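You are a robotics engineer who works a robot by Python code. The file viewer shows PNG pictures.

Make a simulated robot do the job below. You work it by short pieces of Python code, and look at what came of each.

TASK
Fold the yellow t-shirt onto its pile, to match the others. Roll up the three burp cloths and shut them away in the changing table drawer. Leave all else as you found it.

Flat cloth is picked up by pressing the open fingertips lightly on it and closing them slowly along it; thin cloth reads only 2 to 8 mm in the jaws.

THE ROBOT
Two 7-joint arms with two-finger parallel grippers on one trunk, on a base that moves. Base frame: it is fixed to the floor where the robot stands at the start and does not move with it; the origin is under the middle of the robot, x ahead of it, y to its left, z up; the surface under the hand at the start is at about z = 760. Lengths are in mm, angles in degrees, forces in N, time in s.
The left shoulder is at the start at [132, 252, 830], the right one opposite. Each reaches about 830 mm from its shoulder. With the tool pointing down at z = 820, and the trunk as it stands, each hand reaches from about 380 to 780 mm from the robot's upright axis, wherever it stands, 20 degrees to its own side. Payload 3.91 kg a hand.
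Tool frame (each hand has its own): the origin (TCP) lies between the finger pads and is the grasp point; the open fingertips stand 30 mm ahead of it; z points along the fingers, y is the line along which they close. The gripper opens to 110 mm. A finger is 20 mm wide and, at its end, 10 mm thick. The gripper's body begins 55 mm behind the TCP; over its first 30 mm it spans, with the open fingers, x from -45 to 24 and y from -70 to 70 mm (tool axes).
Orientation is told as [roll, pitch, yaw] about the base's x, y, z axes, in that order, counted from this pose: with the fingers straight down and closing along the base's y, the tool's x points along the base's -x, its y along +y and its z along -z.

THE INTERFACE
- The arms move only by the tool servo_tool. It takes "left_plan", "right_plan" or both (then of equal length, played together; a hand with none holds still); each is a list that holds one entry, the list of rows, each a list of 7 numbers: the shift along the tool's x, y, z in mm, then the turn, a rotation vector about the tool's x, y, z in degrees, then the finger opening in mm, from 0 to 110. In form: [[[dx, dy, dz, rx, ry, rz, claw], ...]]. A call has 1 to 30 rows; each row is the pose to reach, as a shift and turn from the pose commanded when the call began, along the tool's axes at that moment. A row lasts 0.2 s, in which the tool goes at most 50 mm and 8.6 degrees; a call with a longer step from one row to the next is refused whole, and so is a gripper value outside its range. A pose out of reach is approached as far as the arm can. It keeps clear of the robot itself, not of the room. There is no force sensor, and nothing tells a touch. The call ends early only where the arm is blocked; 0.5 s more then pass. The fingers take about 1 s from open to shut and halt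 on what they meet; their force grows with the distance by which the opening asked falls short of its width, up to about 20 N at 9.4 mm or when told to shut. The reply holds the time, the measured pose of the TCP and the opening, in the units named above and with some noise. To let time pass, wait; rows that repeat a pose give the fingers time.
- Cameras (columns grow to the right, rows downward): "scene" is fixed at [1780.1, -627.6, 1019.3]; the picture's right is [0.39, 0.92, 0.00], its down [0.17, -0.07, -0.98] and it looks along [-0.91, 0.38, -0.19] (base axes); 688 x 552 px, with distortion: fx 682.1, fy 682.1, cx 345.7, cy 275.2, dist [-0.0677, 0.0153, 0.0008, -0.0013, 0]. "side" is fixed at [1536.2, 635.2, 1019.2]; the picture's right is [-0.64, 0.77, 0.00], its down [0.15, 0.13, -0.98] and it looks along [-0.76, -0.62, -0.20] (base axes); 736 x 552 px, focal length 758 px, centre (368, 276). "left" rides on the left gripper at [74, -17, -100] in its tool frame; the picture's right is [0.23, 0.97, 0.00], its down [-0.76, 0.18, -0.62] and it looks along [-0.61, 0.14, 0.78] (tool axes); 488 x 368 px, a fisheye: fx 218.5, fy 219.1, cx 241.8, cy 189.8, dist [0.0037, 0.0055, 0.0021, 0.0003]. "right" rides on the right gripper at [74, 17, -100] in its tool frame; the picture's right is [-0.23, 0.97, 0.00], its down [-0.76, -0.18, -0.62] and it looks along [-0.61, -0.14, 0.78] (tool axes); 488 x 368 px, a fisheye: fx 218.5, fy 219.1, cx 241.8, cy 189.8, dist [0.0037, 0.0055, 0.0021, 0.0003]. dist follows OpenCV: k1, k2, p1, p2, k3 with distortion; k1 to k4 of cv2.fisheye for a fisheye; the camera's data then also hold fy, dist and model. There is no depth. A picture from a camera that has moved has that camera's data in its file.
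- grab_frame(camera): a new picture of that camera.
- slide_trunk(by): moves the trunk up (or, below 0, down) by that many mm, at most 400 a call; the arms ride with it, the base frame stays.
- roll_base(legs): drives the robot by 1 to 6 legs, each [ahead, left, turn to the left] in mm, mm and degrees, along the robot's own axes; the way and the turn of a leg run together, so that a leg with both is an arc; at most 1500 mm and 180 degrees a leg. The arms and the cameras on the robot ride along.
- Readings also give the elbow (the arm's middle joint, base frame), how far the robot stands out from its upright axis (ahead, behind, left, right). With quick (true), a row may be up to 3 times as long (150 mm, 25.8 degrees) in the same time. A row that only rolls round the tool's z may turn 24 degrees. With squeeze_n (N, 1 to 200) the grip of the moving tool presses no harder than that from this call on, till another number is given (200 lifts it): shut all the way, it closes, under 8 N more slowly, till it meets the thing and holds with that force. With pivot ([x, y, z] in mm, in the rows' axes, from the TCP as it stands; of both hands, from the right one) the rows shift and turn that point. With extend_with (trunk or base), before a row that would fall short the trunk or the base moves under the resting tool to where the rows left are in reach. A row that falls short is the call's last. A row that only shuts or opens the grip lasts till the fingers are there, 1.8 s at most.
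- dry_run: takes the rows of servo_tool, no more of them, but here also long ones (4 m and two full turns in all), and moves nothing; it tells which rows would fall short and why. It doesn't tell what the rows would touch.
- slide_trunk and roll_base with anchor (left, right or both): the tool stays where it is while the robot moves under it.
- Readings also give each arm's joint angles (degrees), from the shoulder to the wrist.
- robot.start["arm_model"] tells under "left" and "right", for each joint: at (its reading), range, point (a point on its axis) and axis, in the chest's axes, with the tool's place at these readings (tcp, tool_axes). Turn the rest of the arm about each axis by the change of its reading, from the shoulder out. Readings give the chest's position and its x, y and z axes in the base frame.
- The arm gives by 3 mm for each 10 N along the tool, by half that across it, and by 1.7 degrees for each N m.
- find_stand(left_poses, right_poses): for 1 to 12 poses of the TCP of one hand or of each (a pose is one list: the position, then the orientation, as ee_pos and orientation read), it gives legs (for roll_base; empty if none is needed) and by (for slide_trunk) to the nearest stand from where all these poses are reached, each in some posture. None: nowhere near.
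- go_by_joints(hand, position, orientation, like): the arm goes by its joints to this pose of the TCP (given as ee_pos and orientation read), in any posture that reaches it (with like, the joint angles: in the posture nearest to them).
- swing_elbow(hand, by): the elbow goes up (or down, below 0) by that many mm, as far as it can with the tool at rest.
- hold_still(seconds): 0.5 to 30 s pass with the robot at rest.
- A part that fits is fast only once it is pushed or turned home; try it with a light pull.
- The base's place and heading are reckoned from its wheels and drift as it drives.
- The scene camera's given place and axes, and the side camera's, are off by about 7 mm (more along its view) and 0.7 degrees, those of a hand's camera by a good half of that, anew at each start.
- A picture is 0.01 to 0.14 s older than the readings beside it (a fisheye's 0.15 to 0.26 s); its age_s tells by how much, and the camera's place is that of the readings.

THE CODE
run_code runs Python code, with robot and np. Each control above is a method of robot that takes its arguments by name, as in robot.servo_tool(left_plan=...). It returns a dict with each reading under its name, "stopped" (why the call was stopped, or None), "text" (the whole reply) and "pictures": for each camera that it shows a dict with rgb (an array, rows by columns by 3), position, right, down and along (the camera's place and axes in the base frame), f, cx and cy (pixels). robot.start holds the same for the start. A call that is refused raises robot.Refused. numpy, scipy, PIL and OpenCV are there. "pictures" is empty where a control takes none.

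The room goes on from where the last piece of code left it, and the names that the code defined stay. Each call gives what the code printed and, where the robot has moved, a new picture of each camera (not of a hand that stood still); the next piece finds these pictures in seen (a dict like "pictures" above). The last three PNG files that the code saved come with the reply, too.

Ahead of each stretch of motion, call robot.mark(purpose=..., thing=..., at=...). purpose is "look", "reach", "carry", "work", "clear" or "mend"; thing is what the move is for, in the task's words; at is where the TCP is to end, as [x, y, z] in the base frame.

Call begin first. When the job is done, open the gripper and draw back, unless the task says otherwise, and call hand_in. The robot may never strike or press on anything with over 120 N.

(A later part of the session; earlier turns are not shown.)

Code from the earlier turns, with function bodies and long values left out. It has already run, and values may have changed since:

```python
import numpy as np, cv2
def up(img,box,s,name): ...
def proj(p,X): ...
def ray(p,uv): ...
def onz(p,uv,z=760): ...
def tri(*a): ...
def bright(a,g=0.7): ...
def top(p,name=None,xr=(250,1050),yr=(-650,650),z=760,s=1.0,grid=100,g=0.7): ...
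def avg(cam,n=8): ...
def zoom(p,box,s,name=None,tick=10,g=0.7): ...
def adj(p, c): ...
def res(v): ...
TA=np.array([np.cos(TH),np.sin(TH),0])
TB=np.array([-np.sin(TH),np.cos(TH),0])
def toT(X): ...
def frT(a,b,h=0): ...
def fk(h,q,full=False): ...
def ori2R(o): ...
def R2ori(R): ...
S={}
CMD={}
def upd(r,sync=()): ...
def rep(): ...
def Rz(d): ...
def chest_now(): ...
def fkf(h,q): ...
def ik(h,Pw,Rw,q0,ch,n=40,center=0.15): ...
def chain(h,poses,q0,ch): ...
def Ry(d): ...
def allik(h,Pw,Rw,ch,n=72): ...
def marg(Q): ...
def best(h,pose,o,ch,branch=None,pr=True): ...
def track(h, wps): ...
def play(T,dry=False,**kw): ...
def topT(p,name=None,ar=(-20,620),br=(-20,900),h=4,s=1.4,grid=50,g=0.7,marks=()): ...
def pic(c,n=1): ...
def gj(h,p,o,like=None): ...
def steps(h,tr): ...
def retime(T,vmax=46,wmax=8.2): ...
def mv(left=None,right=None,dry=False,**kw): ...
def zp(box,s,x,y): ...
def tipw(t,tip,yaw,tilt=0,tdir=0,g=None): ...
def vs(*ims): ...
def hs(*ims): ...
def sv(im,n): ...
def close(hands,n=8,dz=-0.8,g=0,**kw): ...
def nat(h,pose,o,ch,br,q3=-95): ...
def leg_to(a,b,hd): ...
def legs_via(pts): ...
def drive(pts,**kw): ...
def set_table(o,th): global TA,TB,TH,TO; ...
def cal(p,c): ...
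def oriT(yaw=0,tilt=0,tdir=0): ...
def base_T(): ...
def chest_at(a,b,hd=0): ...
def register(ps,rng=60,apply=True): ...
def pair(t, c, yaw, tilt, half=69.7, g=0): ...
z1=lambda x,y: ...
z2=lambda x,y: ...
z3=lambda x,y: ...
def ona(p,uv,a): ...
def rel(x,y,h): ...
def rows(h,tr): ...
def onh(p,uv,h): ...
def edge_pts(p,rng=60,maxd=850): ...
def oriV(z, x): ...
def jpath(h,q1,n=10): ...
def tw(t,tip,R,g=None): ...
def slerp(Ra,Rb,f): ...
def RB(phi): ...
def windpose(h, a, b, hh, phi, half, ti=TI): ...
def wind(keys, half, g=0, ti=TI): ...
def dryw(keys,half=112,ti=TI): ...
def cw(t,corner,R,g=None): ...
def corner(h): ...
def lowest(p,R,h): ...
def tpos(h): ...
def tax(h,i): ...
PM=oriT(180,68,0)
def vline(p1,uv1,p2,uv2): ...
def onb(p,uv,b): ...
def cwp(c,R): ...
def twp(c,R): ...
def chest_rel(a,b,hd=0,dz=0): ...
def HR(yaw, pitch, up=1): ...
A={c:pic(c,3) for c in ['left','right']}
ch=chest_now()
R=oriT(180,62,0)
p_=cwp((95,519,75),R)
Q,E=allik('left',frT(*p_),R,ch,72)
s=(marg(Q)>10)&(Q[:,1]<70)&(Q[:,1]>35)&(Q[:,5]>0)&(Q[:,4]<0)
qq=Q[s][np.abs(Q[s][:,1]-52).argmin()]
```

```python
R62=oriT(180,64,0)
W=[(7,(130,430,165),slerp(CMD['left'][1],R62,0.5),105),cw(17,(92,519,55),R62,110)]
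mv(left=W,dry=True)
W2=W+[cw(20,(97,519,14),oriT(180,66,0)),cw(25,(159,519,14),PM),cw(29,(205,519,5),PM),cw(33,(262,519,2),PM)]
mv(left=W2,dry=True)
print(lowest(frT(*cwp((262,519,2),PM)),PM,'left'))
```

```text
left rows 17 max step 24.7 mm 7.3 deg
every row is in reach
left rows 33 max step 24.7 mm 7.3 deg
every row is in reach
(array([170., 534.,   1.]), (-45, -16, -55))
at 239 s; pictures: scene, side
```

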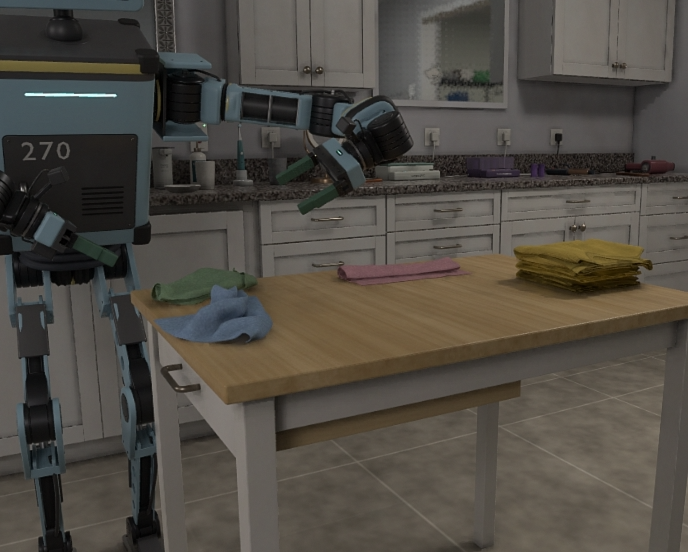

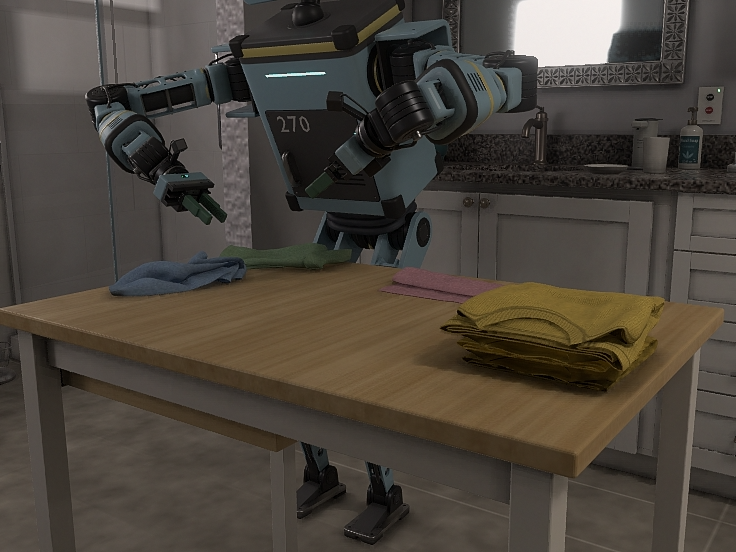

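```python
robot.mark(purpose='reach',thing='pink burp cloth',at=frT(*W[-1][1]).tolist())
mv(left=W); rep()
A={c:pic(c,3) for c in ['left','scene','side']}
zoom(A['left'],(60,40,430,260),4,'a.png',tick=10)
print(corner('left'))
```

```text
left T [ 70.2 519.8  77.8] cmd [ 69.4 519.   77.1] ori [-0.4, 63.7, -179.6] open 107.8 q [139, 116, -141, 108, 164, 0, 86] elb [-372.  495.  308.]
right T [115.  -70.8  94.2] cmd [113.6 -70.   94. ] ori [0.1, 57.6, -88.9] open 29.9 q [103, 38, -105, 108, 114, -20, 130] elb [   9. -497.  302.]
t 242.5 stopped None base [159.2, -659.4, 1.0] chest [205.3, -658.7, 1147.1] trunk [-401.0, 114.0] out [493.0, 291.0, 653.0, 506.0]
[ 92.6 519.7  55.5]
at 242 s; pictures: scene, left, side, a.png
```

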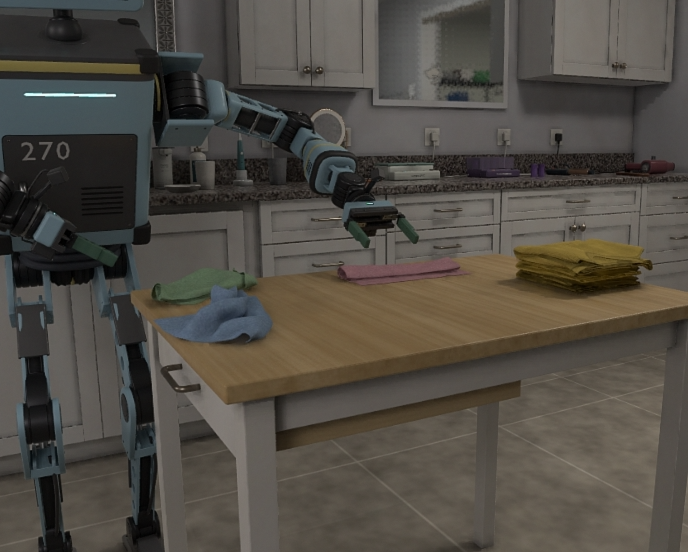

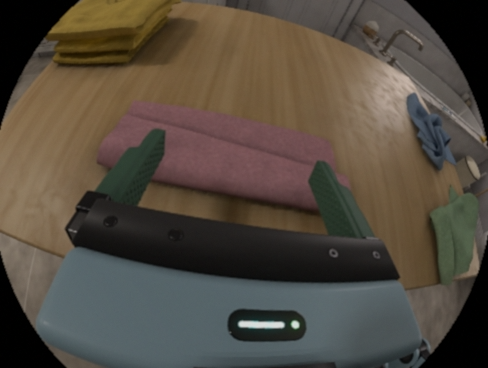

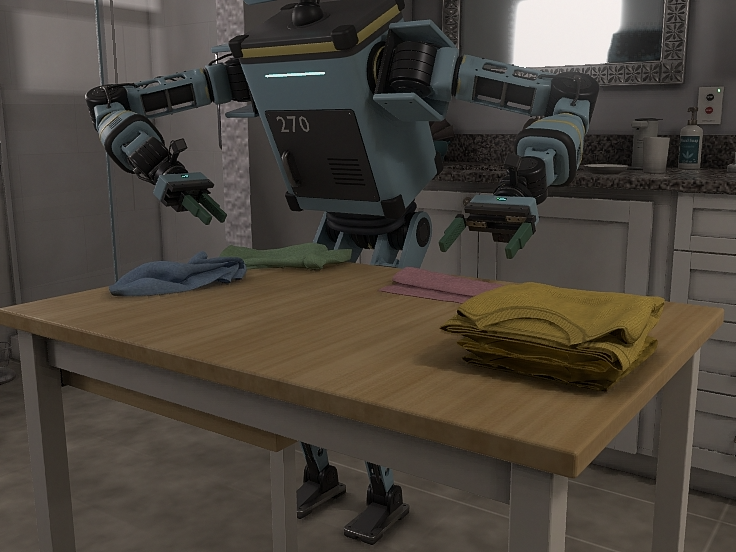

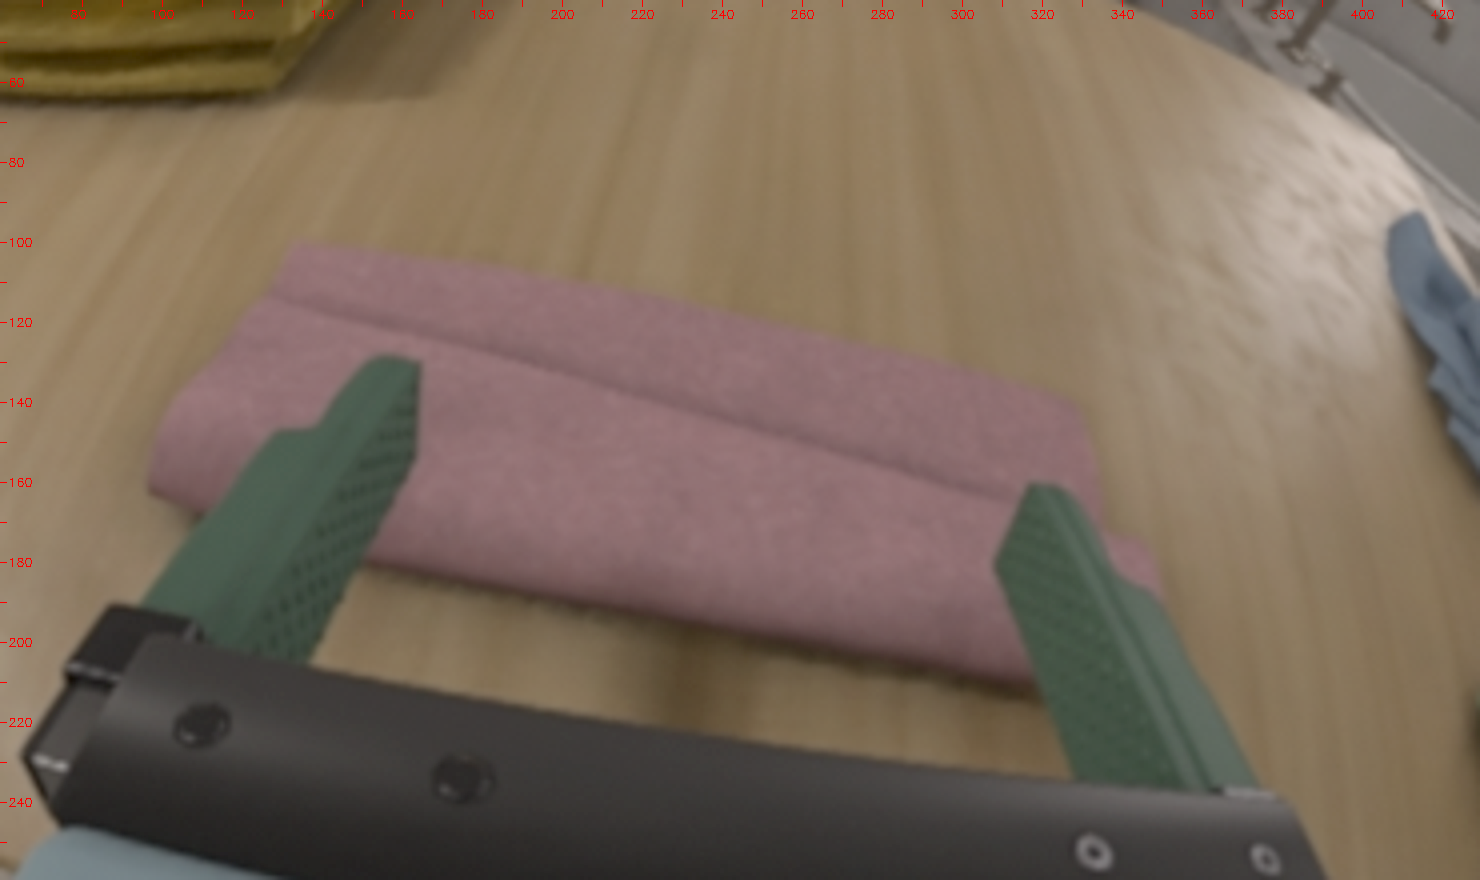

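```python
p=A['left']
for nm,uv,h in [('near',(170,184),6),('near',(230,195),6),('near',(300,208),6),('far',(170,123),16),('far',(230,140),16),('far',(300,161),16),('tail',(230,114),2),('L',(97,160),8),('R',(347,175),18)]: print(nm,onh(p,uv,h).round())
ST=[cw(3,(97,519,16),oriT(180,66,0)),cw(4,(102,519,13),oriT(180,66,0)),cw(9,(162,519,13),oriT(180,67,0)),cw(13,(208,519,5),oriT(180,67,0)),cw(17,(250,519,3),oriT(180,66,0)),cw(21,(256,519,55),oriT(180,55,0))]
r=mv(left=ST,dry=True)
```

```text
near [ 94. 575.   6.]
near [ 93. 518.   6.]
near [ 91. 446.   6.]
far [158. 591.  16.]
far [149. 526.  16.]
far [141. 449.  16.]
tail [199. 530.   2.]
L [106. 658.   8.]
R [135. 389.  18.]
left rows 21 max step 19.1 mm 3.6 deg
every row is in reach
at 242 s; pictures: scene, side
```

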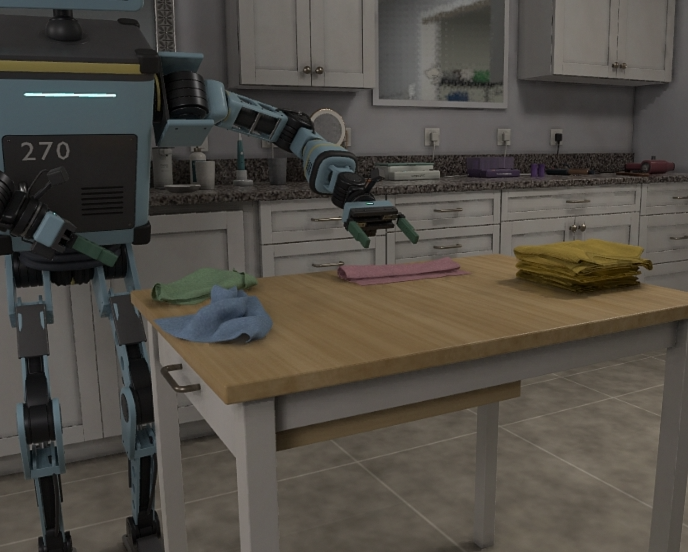

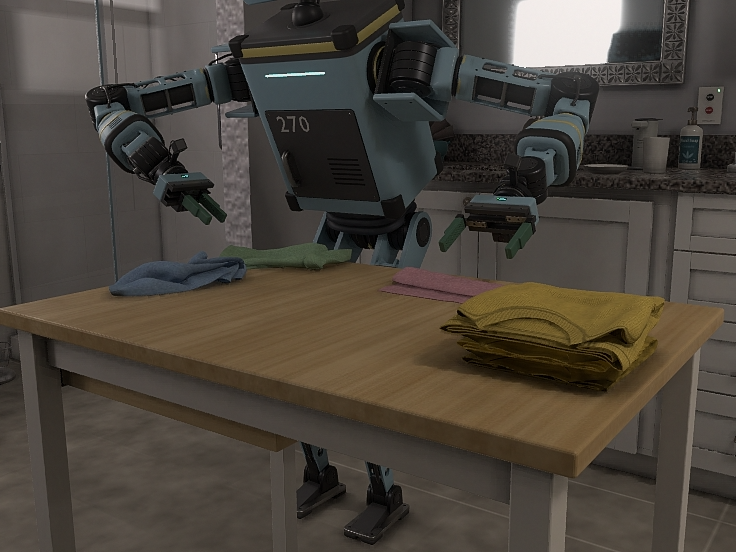

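```python
ST=[cw(3,(104,522,17),oriT(180,66,0)),cw(4,(110,522,13),oriT(180,66,0)),cw(10,(175,522,13),oriT(180,67,0))]
robot.mark(purpose='work',thing='pink burp cloth',at=frT(*ST[-1][1]).tolist())
mv(left=ST); rep()
A={c:pic(c,3) for c in ['left','scene','side']}
sv(vs(zoom(A['left'],(60,60,430,260),4,tick=10),zoom(A['scene'],(320,230,505,305),8,tick=10)),'a.png')
print(corner('left'))
```

```text
left T [151.7 522.   36.1] cmd [151.3 522.   33.9] ori [-0.5, 67.0, -179.6] open 107.8 q [77, 87, -99, 92, 100, 26, 169] elb [-227.  517.  342.]
right T [114.9 -70.8  94.2] cmd [113.6 -70.   94. ] ori [0.1, 57.6, -88.9] open 29.9 q [103, 38, -106, 108, 114, -19, 131] elb [   9. -498.  301.]
t 248.8 stopped None base [159.2, -659.4, 1.0] chest [205.9, -658.7, 1144.5] trunk [-401.0, 114.0] out [506.0, 292.0, 661.0, 506.0]
[175.4 522.   15.2]
at 249 s; pictures: scene, left, side, a.png
```

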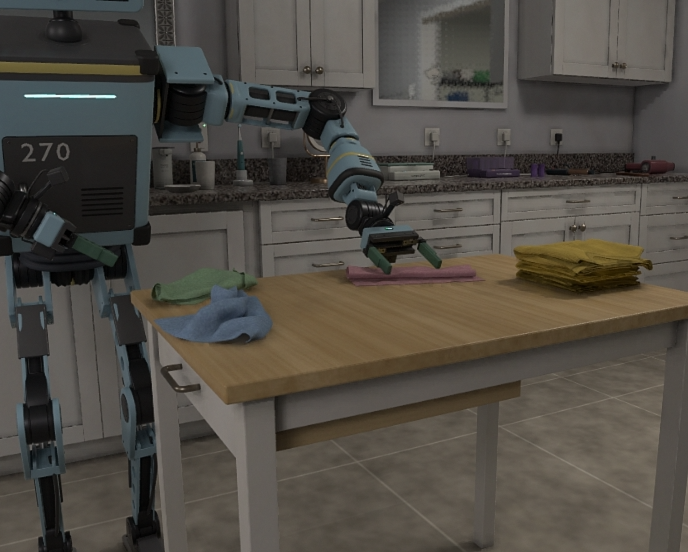

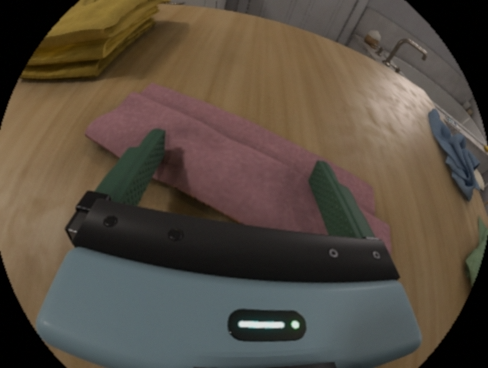

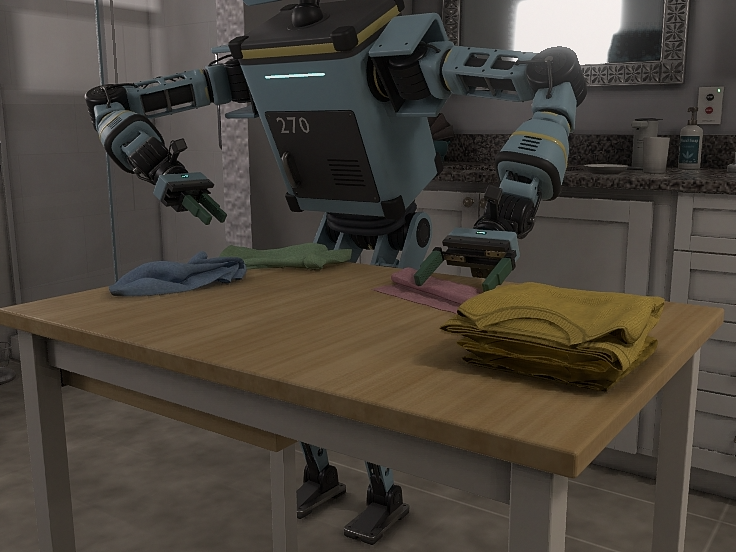

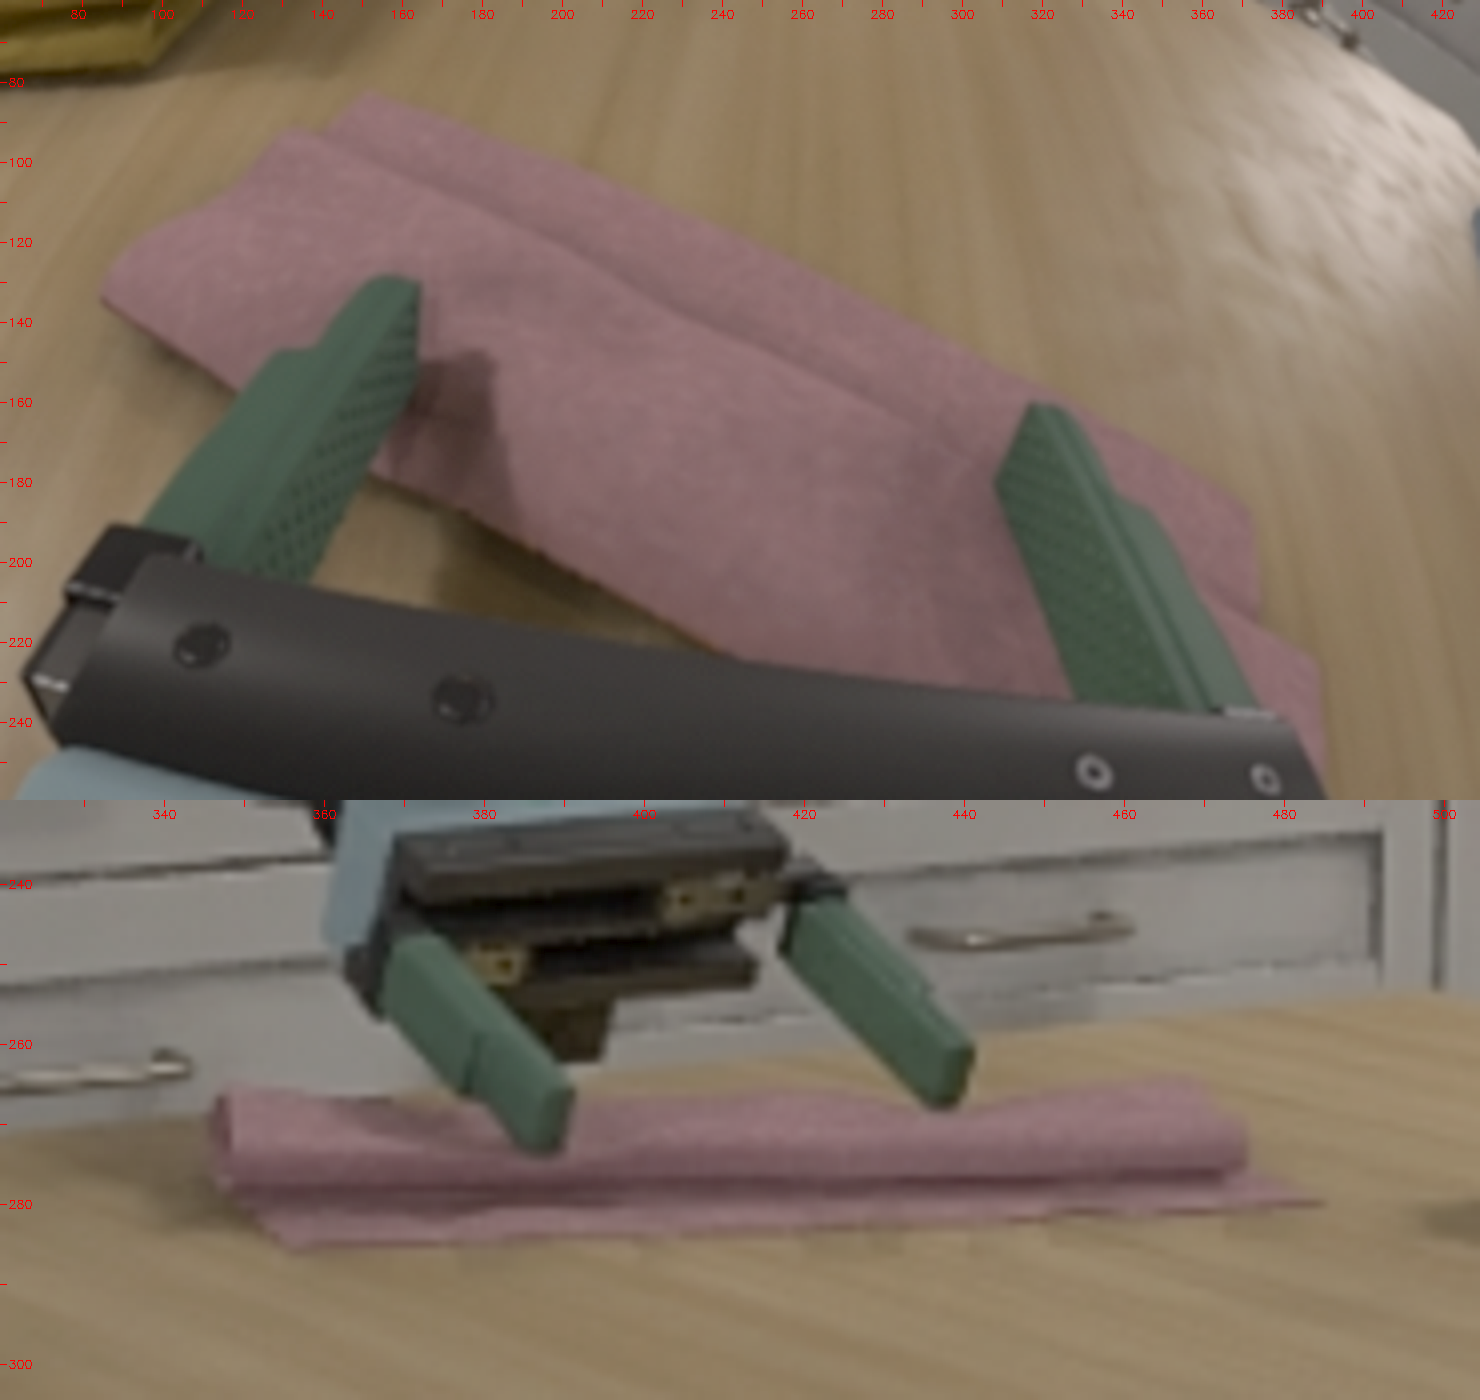

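```python
p=A['left']
for nm,uv,h in [('nearL',(85,134),4),('near',(160,182),4),('near',(235,222),4),('far',(133,91),14),('far',(230,137),14),('far',(300,176),14),('farR',(388,224),16),('tailL',(151,82),2),('tail',(250,122),2),('tailR',(372,187),2)]: print(nm,onh(p,uv,h).round())
topT(p,'a.png',ar=(40,320),br=(350,700),h=8,s=4,grid=20)
print(A['scene'].keys())
for X in [(175,522-58,15),(175,522+58,15)]: print(proj(A['scene'],frT(*X)).round(1),proj(A['side'],frT(*X)).round(1))
zoom(A['side'],(360,220,540,330),8,'b.png',tick=10)
```

```text
nearL [193. 661.   4.]
near [159. 576.   4.]
near [138. 518.   4.]
far [245. 630.  14.]
far [205. 530.  14.]
far [180. 471.  14.]
farR [148. 382.  16.]
tailL [278. 625.   2.]
tail [240. 512.   2.]
tailR [194. 379.   2.]
dict_keys(['position', 'right', 'down', 'along', 'f', 'cx', 'cy', 'fy', 'dist', 'model', 'age_s', 'rgb'])
[388.9 273.4] [417.  285.1]
[437.8 268. ] [484.  294.3]
at 249 s; pictures: a.png, b.png
```

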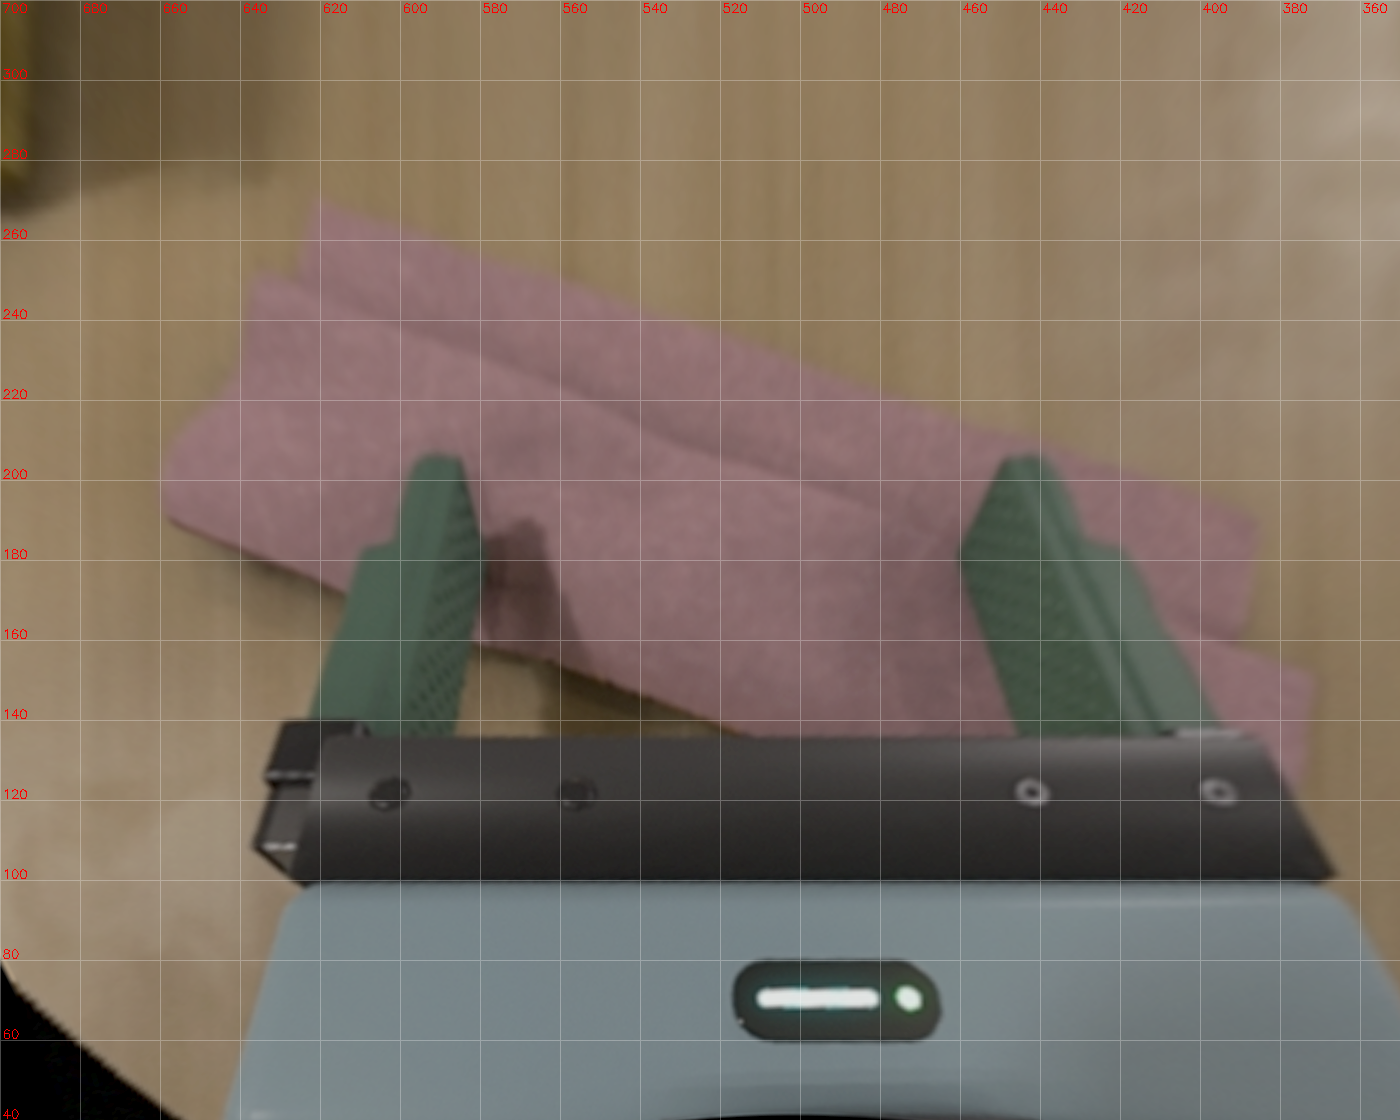

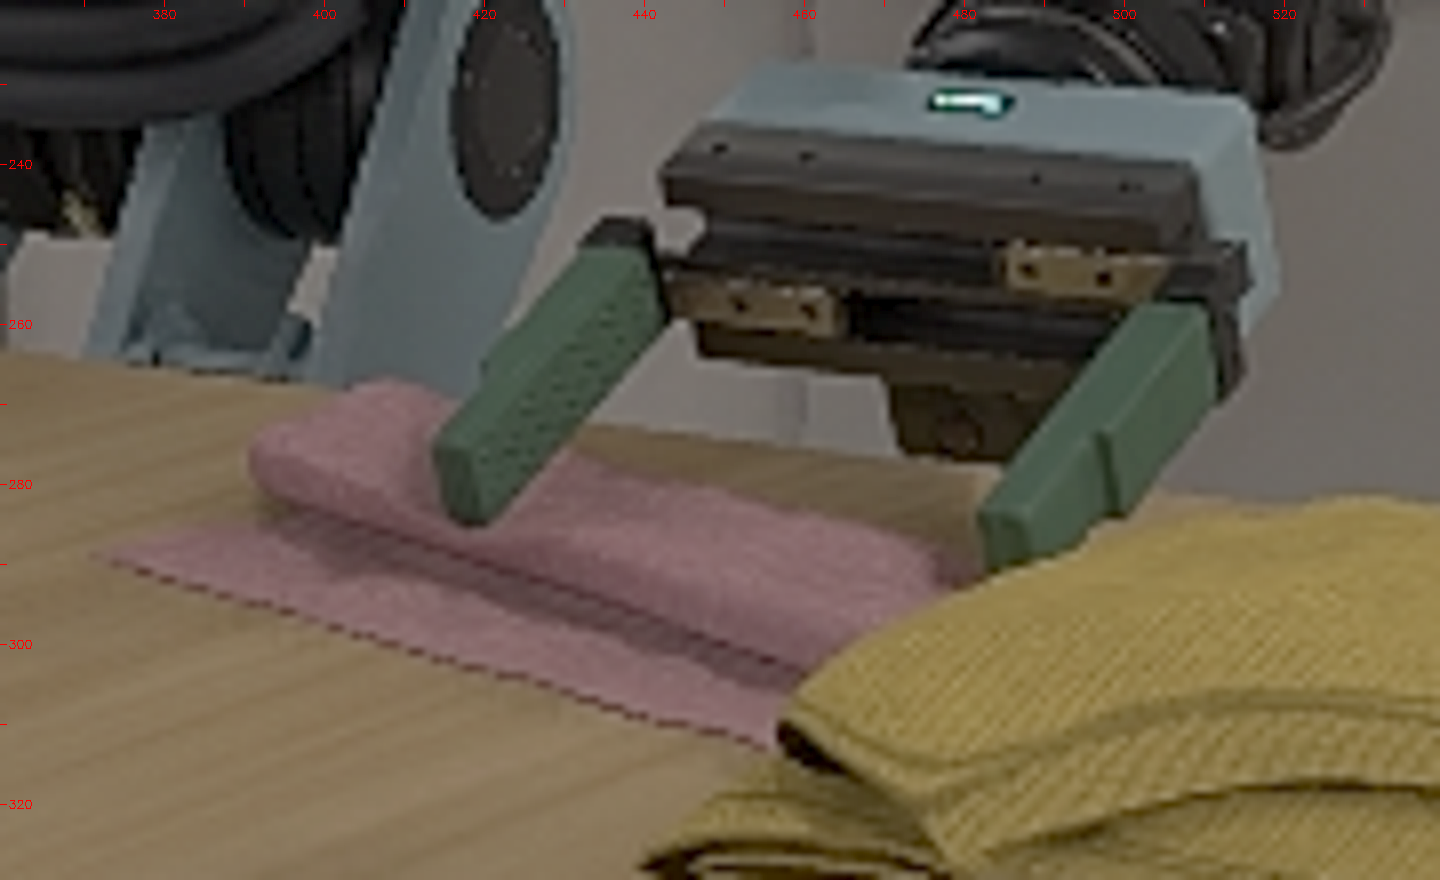

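```python
def UV(psi):
    u=np.array([np.cos(np.radians(psi)),np.sin(np.radians(psi)),0]); return u,np.array([-u[1],u[0],0])
HZ=np.array([0,0,1.])
def RP(psi,th,lean=0,cam=-1):
    # closing in the u-h plane; th<0: fingers point toward +u; lean>0: fingers point toward +v
    u,v=UV(psi); z0=-np.sin(np.radians(th))*u-np.cos(np.radians(th))*HZ
    z=np.cos(np.radians(lean))*z0+np.sin(np.radians(lean))*v
    return oriV(z,cam*v)
def HR(yaw,th,up=1):
    z=np.cos(np.radians(yaw))*np.array([0,np.cos(np.radians(th)),-np.sin(np.radians(th))])+np.sin(np.radians(yaw))*np.array([1.,0,0])
    return oriV(z,up*np.array([1.,0,0]))
ch=chest_now()
for cam_ in(-1,1):
    print('cam',cam_)
    for c,psi,th,ln in [((165,518,8),-20,-28,0),((165,518,100),-20,0,0),((150,400,100),0,0,0),((130,350,30),0,40,0),((150,-140,-90),0,25,-20),((230,-200,-90),90,25,-20),((260,-140,-90),180,30,10)]:
        R=RP(psi,th,ln,cam_); print(' ',c,psi,th,nat('left',twp(c,R),R,ch,'-'),nat('left',twp(c,R),R,ch,'+'))
RH=HR(40,15); zH=np.stack([TA,TB,HZ],1).T@RH[:,2]; HB=np.array([287,-1,-83.5])
for d,db in((95,0),(10,0),(10,-170),(10,-340)):
    print(d,db,nat('right',tuple(HB-d*zH+[0,db,0]),RH,ch,'+'))
jpath('right',nat('right',tuple(HB-95*zH),RH,ch,'+')[0])
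```

```text
cam -1
  (165, 518, 8) -20 -28 ([98, 84, -100, 83, 109, -36, 57], 46) ([98, 84, -100, 83, -71, 36, -123], 46)
  (165, 518, 100) -20 0 ([115, 74, -97, 76, 92, -81, 72], 34) ([115, 74, -97, 76, -88, 81, -108], 34)
  (150, 400, 100) 0 0 ([111, 74, -92, 98, 87, -82, 115], 32) ([111, 74, -92, 98, -93, 82, -65], 32)
  (130, 350, 30) 0 40 ([101, 45, -94, 61, 99, -109, 106], 6) ([101, 45, -94, 61, -81, 109, -74], 6)
  (150, -140, -90) 0 25 ([89, -5, -95, 40, 107, -71, 131], 18) ([89, -5, -95, 40, -73, 71, -49], 18)
  (230, -200, -90) 90 25 ([86, -2, -95, 61, 49, -43, -99], 21) ([86, -2, -95, 61, -131, 43, 81], 21)
  (260, -140, -90) 180 30 ([85, 0, -94, 64, 34, -55, -11], 23) ([85, 0, -94, 64, -146, 55, 169], 2)
cam 1
  (165, 518, 8) -20 -28 ([98, 84, -100, 83, 109, -36, -123], 46) ([98, 84, -100, 83, -71, 36, 57], 46)
  (165, 518, 100) -20 0 ([115, 74, -97, 76, 92, -81, -108], 34) ([115, 74, -97, 76, -88, 81, 72], 34)
  (150, 400, 100) 0 0 ([111, 74, -92, 98, 87, -82, -65], 32) ([111, 74, -92, 98, -93, 82, 115], 32)
  (130, 350, 30) 0 40 ([101, 45, -94, 61, 99, -109, -74], 6) ([101, 45, -94, 61, -81, 109, 106], 6)
  (150, -140, -90) 0 25 ([89, -5, -95, 40, 107, -71, -49], 18) ([89, -5, -95, 40, -73, 71, 131], 18)
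  (230, -200, -90) 90 25 ([86, -2, -95, 61, 49, -43, 81], 21) ([86, -2, -95, 61, -131, 43, -99], 21)
  (260, -140, -90) 180 30 ([85, 0, -94, 64, 34, -55, 169], 2) ([85, 0, -94, 64, -146, 55, -11], 17)
95 0 ([72, 23, -95, 72, 85, 23, -127], 44)
10 0 ([73, 5, -94, 44, 63, 24, -101], 28)
10 -170 ([74, 27, -95, 56, 47, 30, -85], 50)
10 -340 ([74, 37, -95, 43, 30, 48, -63], 41)
  tip [113. -45.  78.] wrist [ 113. -231.  195.]
  tip [137. -39.  64.] wrist [ 120. -228.  175.]
  tip [159. -34.  50.] wrist [ 125. -224.  155.]
  tip [179. -31.  36.] wrist [ 128. -221.  133.]
  tip [197. -29.  21.] wrist [ 130. -219.  111.]
  tip [212. -29.   6.] wrist [ 130. -216.   89.]
  tip [224. -30.  -8.] wrist [ 129. -214.   66.]
  tip [234. -33. -23.] wrist [ 126. -212.   44.]
  tip [241. -36. -39.] wrist [ 121. -211.   20.]
  tip [245. -40. -54.] wrist [ 114. -209.   -3.]
  tip [245. -45. -69.] wrist [ 105. -208.  -26.]
at 249 s; pictures: none, as the robot has not moved
```

```python
RPk=RP(-20,-28)
W=[cw(3,(172,522,55),oriT(180,60,0),100),tw(8,(165,520,85),slerp(oriT(180,60,0),RPk,0.45),85),tw(15,(150,523,70),RPk,62)]
r=mv(left=W,dry=True)
if 'every row' in r['text']:
    robot.mark(purpose='mend',thing='pink burp cloth',at=frT(*W[-1][1]).tolist())
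    mv(left=W); rep()
    A={c:pic(c,3) for c in ['left','scene','side']}
    topT(A['left'],'a.png',ar=(40,320),br=(350,700),h=10,s=4,grid=20)
    zoom(A['scene'],(320,230,505,305),8,'b.png',tick=10)
```

```text
left rows 18 max step 16.9 mm 7.8 deg
every row is in reach
!! time: 252.2
left_ee_pos: [621.7, -64.6, 850.6]
left_orientation: [-15.1, 56.4, 158.5]
left_opening: 92.6
left_joint angles: [28.4, 97.1, -44.0, 98.0, 90.6, 10.5, 171.6]
left_elbow: [234.1, -72.7, 1157.2]
left hand out of reach, approached as far as the arm can: row 6 (row 6: joint 7 at its end (1 is at the shoulder); short by 5.0 mm and 7.0 degrees)
right_ee_pos: [598.0, -657.6, 853.6]
right_orientation: [0.1, 57.6, -88.9]
right_opening: 29.9
right_joint angles: [102.3, 38.3, -104.9, 108.0, 114.0, -19.7, 130.2]
right_elbow: [499.5, -1086.7, 1062.0]
left joints allow a turn about the tool's z of: [340.0, 0.0]
trunk travel left (down, up): [-401.0, 114.0]
robot x, y, heading: [159.2, -659.4, 1.0]
stands out: [512.0, 290.0, 664.0, 506.0]
chest position: [205.6, -657.9, 1147.3]
chest axes: [[0.8938, 0.0159, -0.4482], [-0.0178, 0.9998, 0.0], [0.4481, 0.0079, 0.894]]
Traceback (most recent call last):
  File "code105", line 6, in <module>
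    mv(left=W); rep()
    ~~^^^^^^^^
  File "code17", line 20, in mv
    return play(retime({h:track(h,w) for h,w in(('left',left),('right',right)) if w}),dry,**kw)
  File "code13", line 38, in play
    print('!!',r['text']); upd(r,tuple(T)); raise RuntimeError('stopped')
                                            ^^^^^^^^^^^^^^^^^^^^^^^^^^^^^
RuntimeError: stopped
at 252 s; pictures: scene, left, side
```

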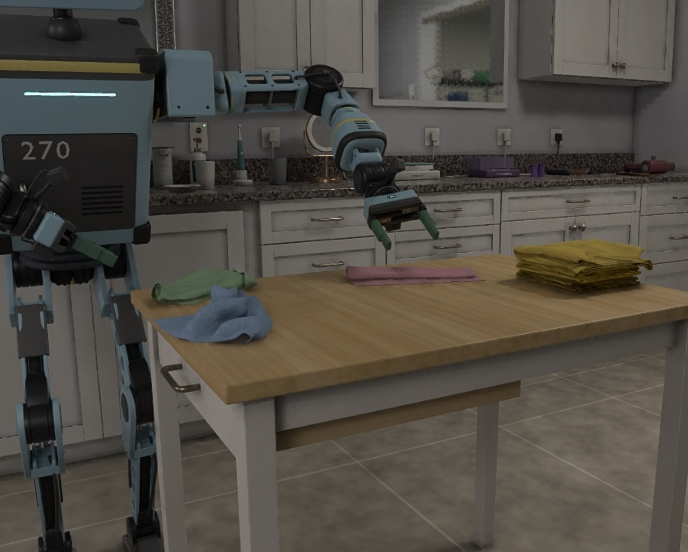

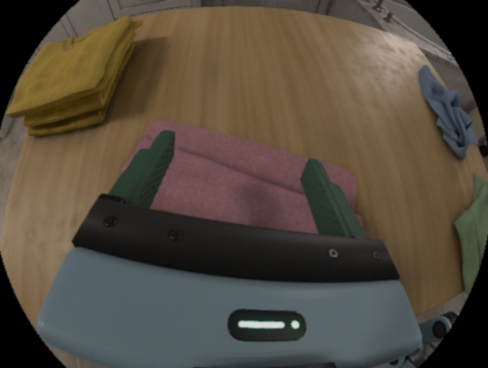

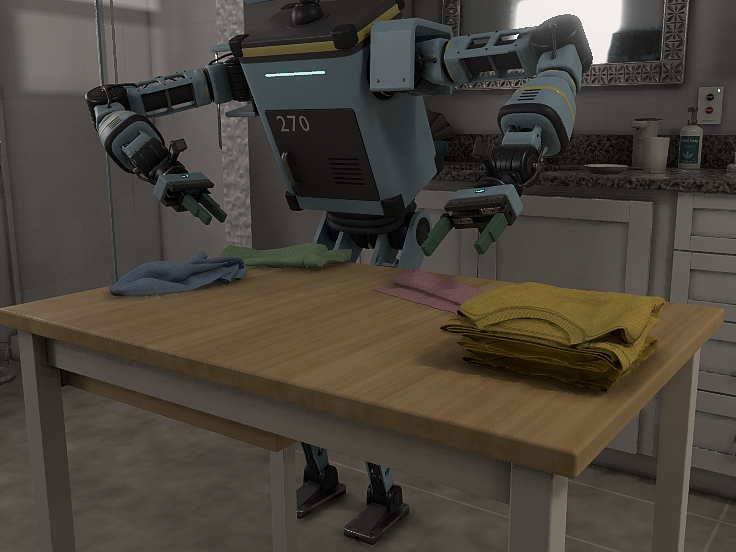

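```python
ch=chest_now(); p_=twp((150,523,70),RPk)
Q,E=allik('left',frT(*p_),RPk,ch,120); s=(marg(Q)>15)&(Q[:,5]<0)&(Q[:,1]>60)&(Q[:,1]<110)
for q,e in zip(Q[s],E[s]): print(q.round().astype(int).tolist(),toT(e).round())
q0=np.array(S['left_joint angles']); qq=Q[s][np.linalg.norm(Q[s]-q0,axis=1).argmin()]; print(qq.round()); jpath('left',qq)
```

```text
[21, 61, 18, 89, 74, -76, 60] [-244.  485.  224.]
[20, 63, 17, 89, 76, -74, 61] [-246.  489.  234.]
[19, 65, 16, 89, 78, -71, 62] [-248.  494.  243.]
[18, 67, 15, 89, 80, -69, 62] [-249.  498.  253.]
[16, 69, 14, 89, 82, -67, 62] [-250.  502.  263.]
[15, 71, 13, 89, 84, -65, 63] [-251.  505.  273.]
[13, 73, 12, 89, 86, -63, 63] [-251.  509.  283.]
[12, 75, 11, 89, 88, -61, 63] [-251.  511.  293.]
[10, 77, 10, 89, 90, -58, 63] [-250.  514.  303.]
[9, 79, 10, 89, 92, -56, 63] [-249.  516.  314.]
[7, 81, 10, 89, 94, -54, 63] [-247.  518.  324.]
[4, 83, 10, 89, 96, -52, 63] [-245.  519.  334.]
[1, 85, 11, 89, 98, -50, 62] [-242.  521.  345.]
[-6, 87, 16, 89, 101, -47, 62] [-240.  521.  355.]
[-30, 89, 38, 89, 103, -45, 61] [-236.  522.  365.]
[41, 91, -36, 89, 106, -43, 60] [-233.  522.  375.]
[18, 93, -15, 89, 109, -41, 59] [-228.  521.  385.]
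[12, 95, -11, 89, 112, -39, 58] [-224.  521.  395.]
[8, 97, -10, 89, 115, -37, 57] [-219.  519.  404.]
[6, 99, -10, 89, 118, -35, 55] [-214.  518.  413.]
[4, 101, -10, 89, 122, -33, 53] [-209.  516.  422.]
[2, 103, -10, 89, 126, -31, 51] [-203.  514.  431.]
[1, 105, -11, 89, 130, -30, 48] [-197.  511.  439.]
[-1, 107, -12, 89, 135, -28, 45] [-190.  508.  447.]
[-2, 109, -13, 89, 140, -27, 42] [-184.  505.  455.]
[ 41.  91. -36.  89. 106. -43.  60.]
  tip [176. 519.  76.] wrist [ -9. 534. 193.]
  tip [177. 525.  72.] wrist [ -2. 536. 199.]
  tip [177. 530.  68.] wrist [  5. 539. 205.]
  tip [176. 533.  65.] wrist [ 12. 541. 212.]
  tip [174. 535.  63.] wrist [ 19. 543. 219.]
  tip [172. 536.  62.] wrist [ 25. 546. 226.]
  tip [169. 536.  62.] wrist [ 32. 548. 233.]
  tip [165. 534.  62.] wrist [ 37. 550. 241.]
  tip [160. 531.  64.] wrist [ 43. 553. 248.]
  tip [156. 527.  66.] wrist [ 48. 555. 256.]
  tip [150. 523.  70.] wrist [ 53. 558. 264.]
at 252 s; pictures: none, as the robot has not moved
```

```python
qq=[14,72,12,89,85,-64,63]
jpath('left',qq,5)
robot.mark(purpose='mend',thing='pink burp cloth',at=frT(*p_).tolist())
r=gj('left',p_,RPk,qq); CMD['left'][2]=92.6; rep()
A={c:pic(c,3) for c in ['left','scene','side']}
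topT(A['left'],'a.png',ar=(40,320),br=(350,700),h=10,s=4,grid=20)
zoom(A['scene'],(320,230,505,305),8,'b.png',tick=10)
```

```text
tip [176. 519.  76.] wrist [ -9. 534. 193.]
  tip [194. 505.  66.] wrist [ 23. 524. 202.]
  tip [201. 499.  61.] wrist [ 46. 520. 215.]
  tip [196. 501.  61.] wrist [ 59. 525. 231.]
  tip [178. 510.  63.] wrist [ 61. 538. 247.]
  tip [147. 524.  65.] wrist [ 53. 560. 261.]
left T [137.1 527.8  96.1] cmd [137.1 527.8  96.1] ori [-28.0, 0.0, 71.1] open 92.6 q [15, 71, 13, 89, 84, -65, 63] elb [-252.  503.  272.]
right T [114.8 -70.9  93.8] cmd [113.6 -70.   94. ] ori [0.0, 57.6, -89.0] open 29.9 q [102, 38, -105, 108, 114, -20, 130] elb [   8. -498.  302.]
t 255.3 stopped None base [159.2, -659.4, 1.0] chest [204.8, -657.0, 1146.4] trunk [-401.0, 114.0] out [522.0, 291.0, 681.0, 506.0]
at 255 s; pictures: scene, left, side, a.png, b.png
```

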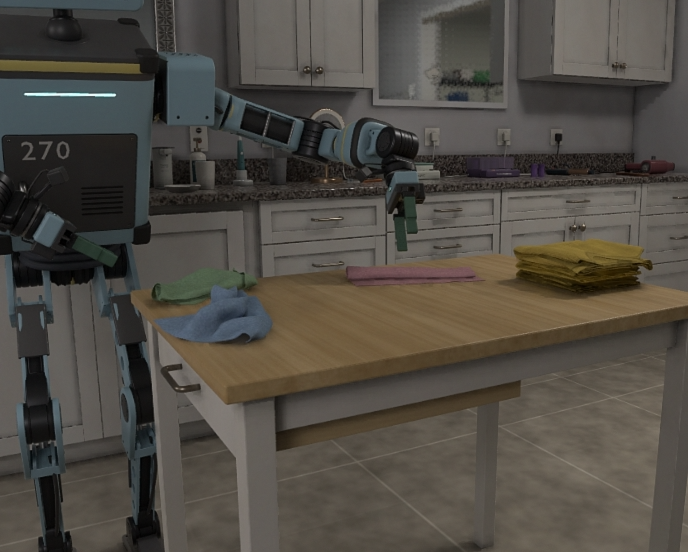

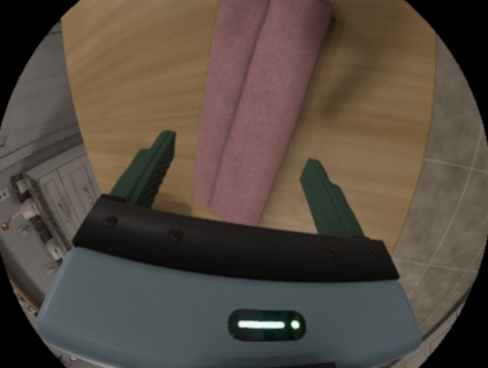

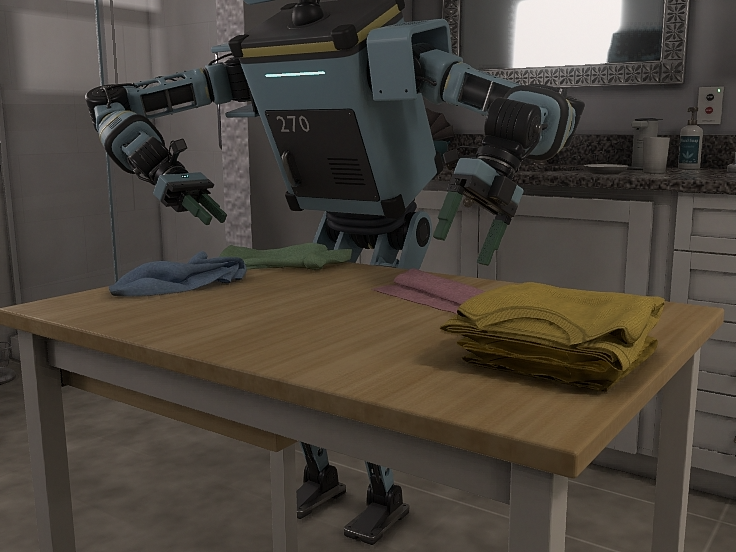

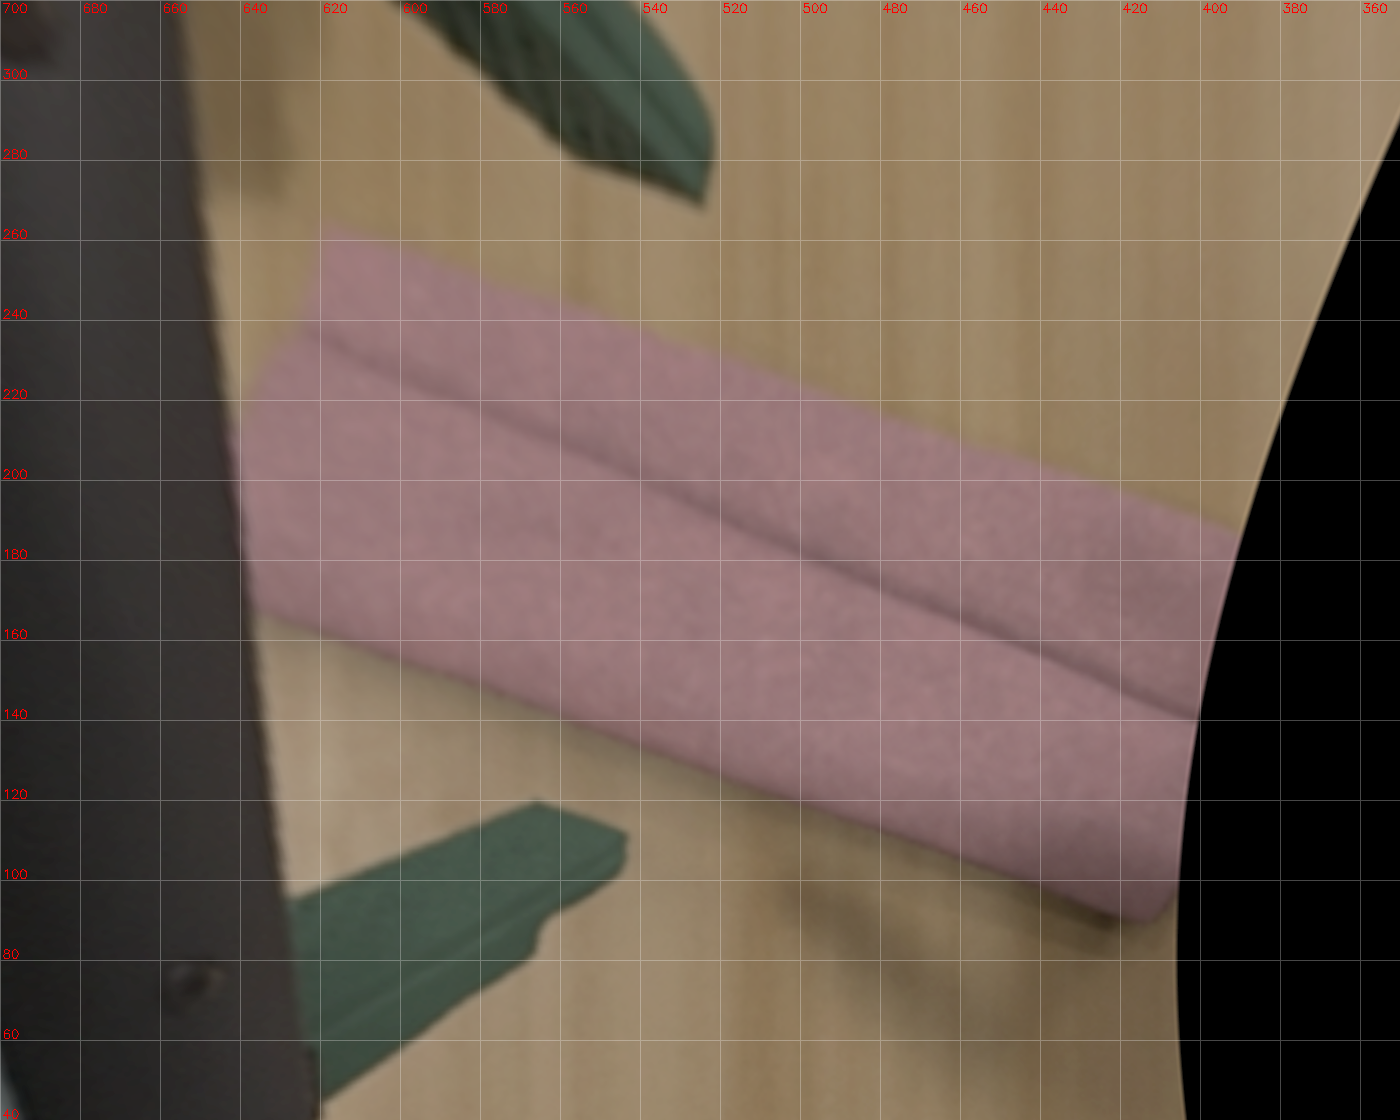

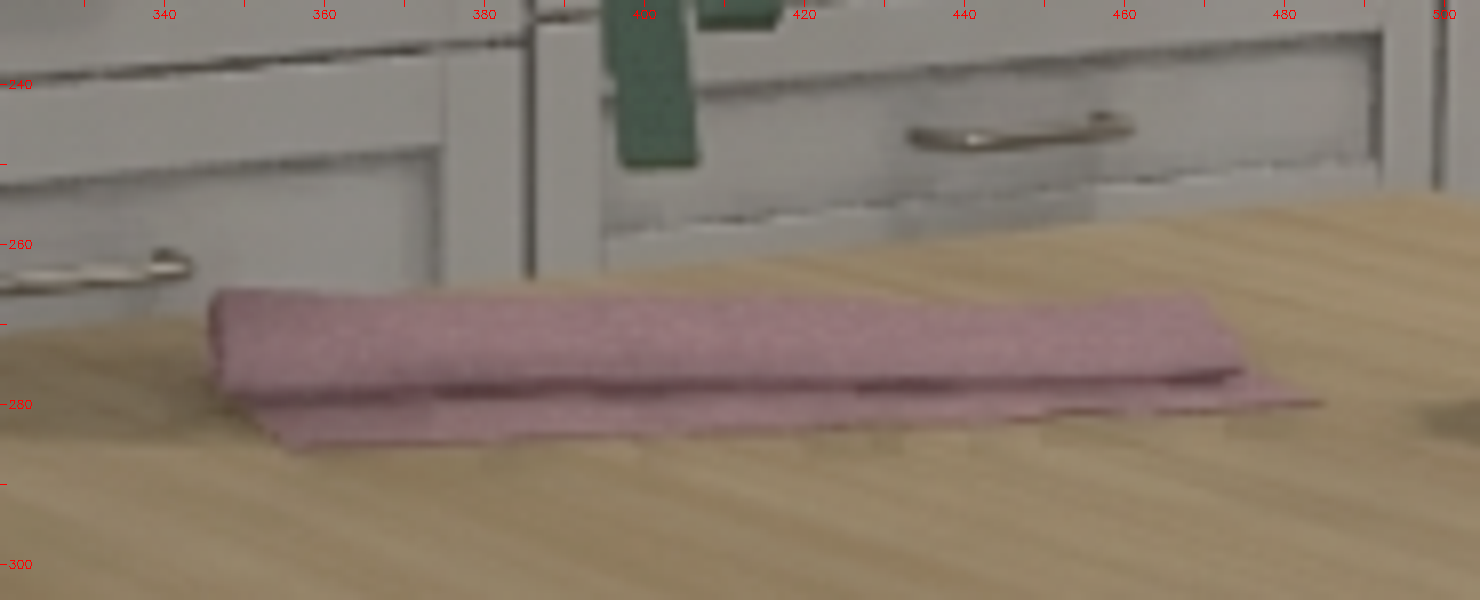

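```python
def scoop(C,psi,th,uf,g,low=0.7,lean=0):
    # tip centre such that the far pad edge is at uf and the near finger's lowest edge at 'low'
    u,v=UV(psi); s,c=np.sin(np.radians(-th)),np.cos(np.radians(th)); hf=low+(g+10)*s
    return tuple(np.array([C[0],C[1],0.])+u*(uf-g/2*c)+HZ*(hf-g/2*s))
C_=(157,516)
W=[tw(3,tuple(np.array(scoop(C_,-20,-28,0,52))+[0,0,18]),RPk,56),tw(6,scoop(C_,-20,-28,2,44,1.2),RPk,44)]
robot.mark(purpose='reach',thing='pink burp cloth',at=frT(*W[-1][1]).tolist())
mv(left=W)
robot.mark(purpose='work',thing='pink burp cloth',at=frT(*twp(scoop(C_,-20,-28,2,10),RPk)).tolist())
W=[tw(2,scoop(C_,-20,-28,2,32),RPk,32),tw(4,scoop(C_,-20,-28,2,20),RPk,20),tw(6,scoop(C_,-20,-28,2,10),RPk,9),tw(7,scoop(C_,-20,-28,2,9,1.2),RPk,2)]
mv(left=W); rep()
A={c:pic(c,3) for c in ['left','scene','side']}
sv(hs(zoom(A['left'],(120,0,380,250),4,tick=10),zoom(A['side'],(360,220,520,345),8,tick=10)),'a.png')
zoom(A['scene'],(320,230,505,305),8,'b.png',tick=10)
```

```text
left T [141.4 520.3  35.1] cmd [141.9 521.5  34.5] ori [-28.1, 0.3, 70.9] open 4.4 q [21, 65, 4, 85, 80, -61, 59] elb [-244.  493.  238.]
right T [114.9 -71.   94.1] cmd [113.6 -70.   94. ] ori [0.1, 57.6, -88.9] open 29.9 q [102, 38, -105, 108, 114, -20, 130] elb [   8. -498.  302.]
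t 259.1 stopped None base [159.2, -659.4, 1.0] chest [204.8, -657.1, 1146.3] trunk [-401.0, 114.0] out [494.0, 291.0, 674.0, 506.0]
at 259 s; pictures: scene, left, side, b.png
```

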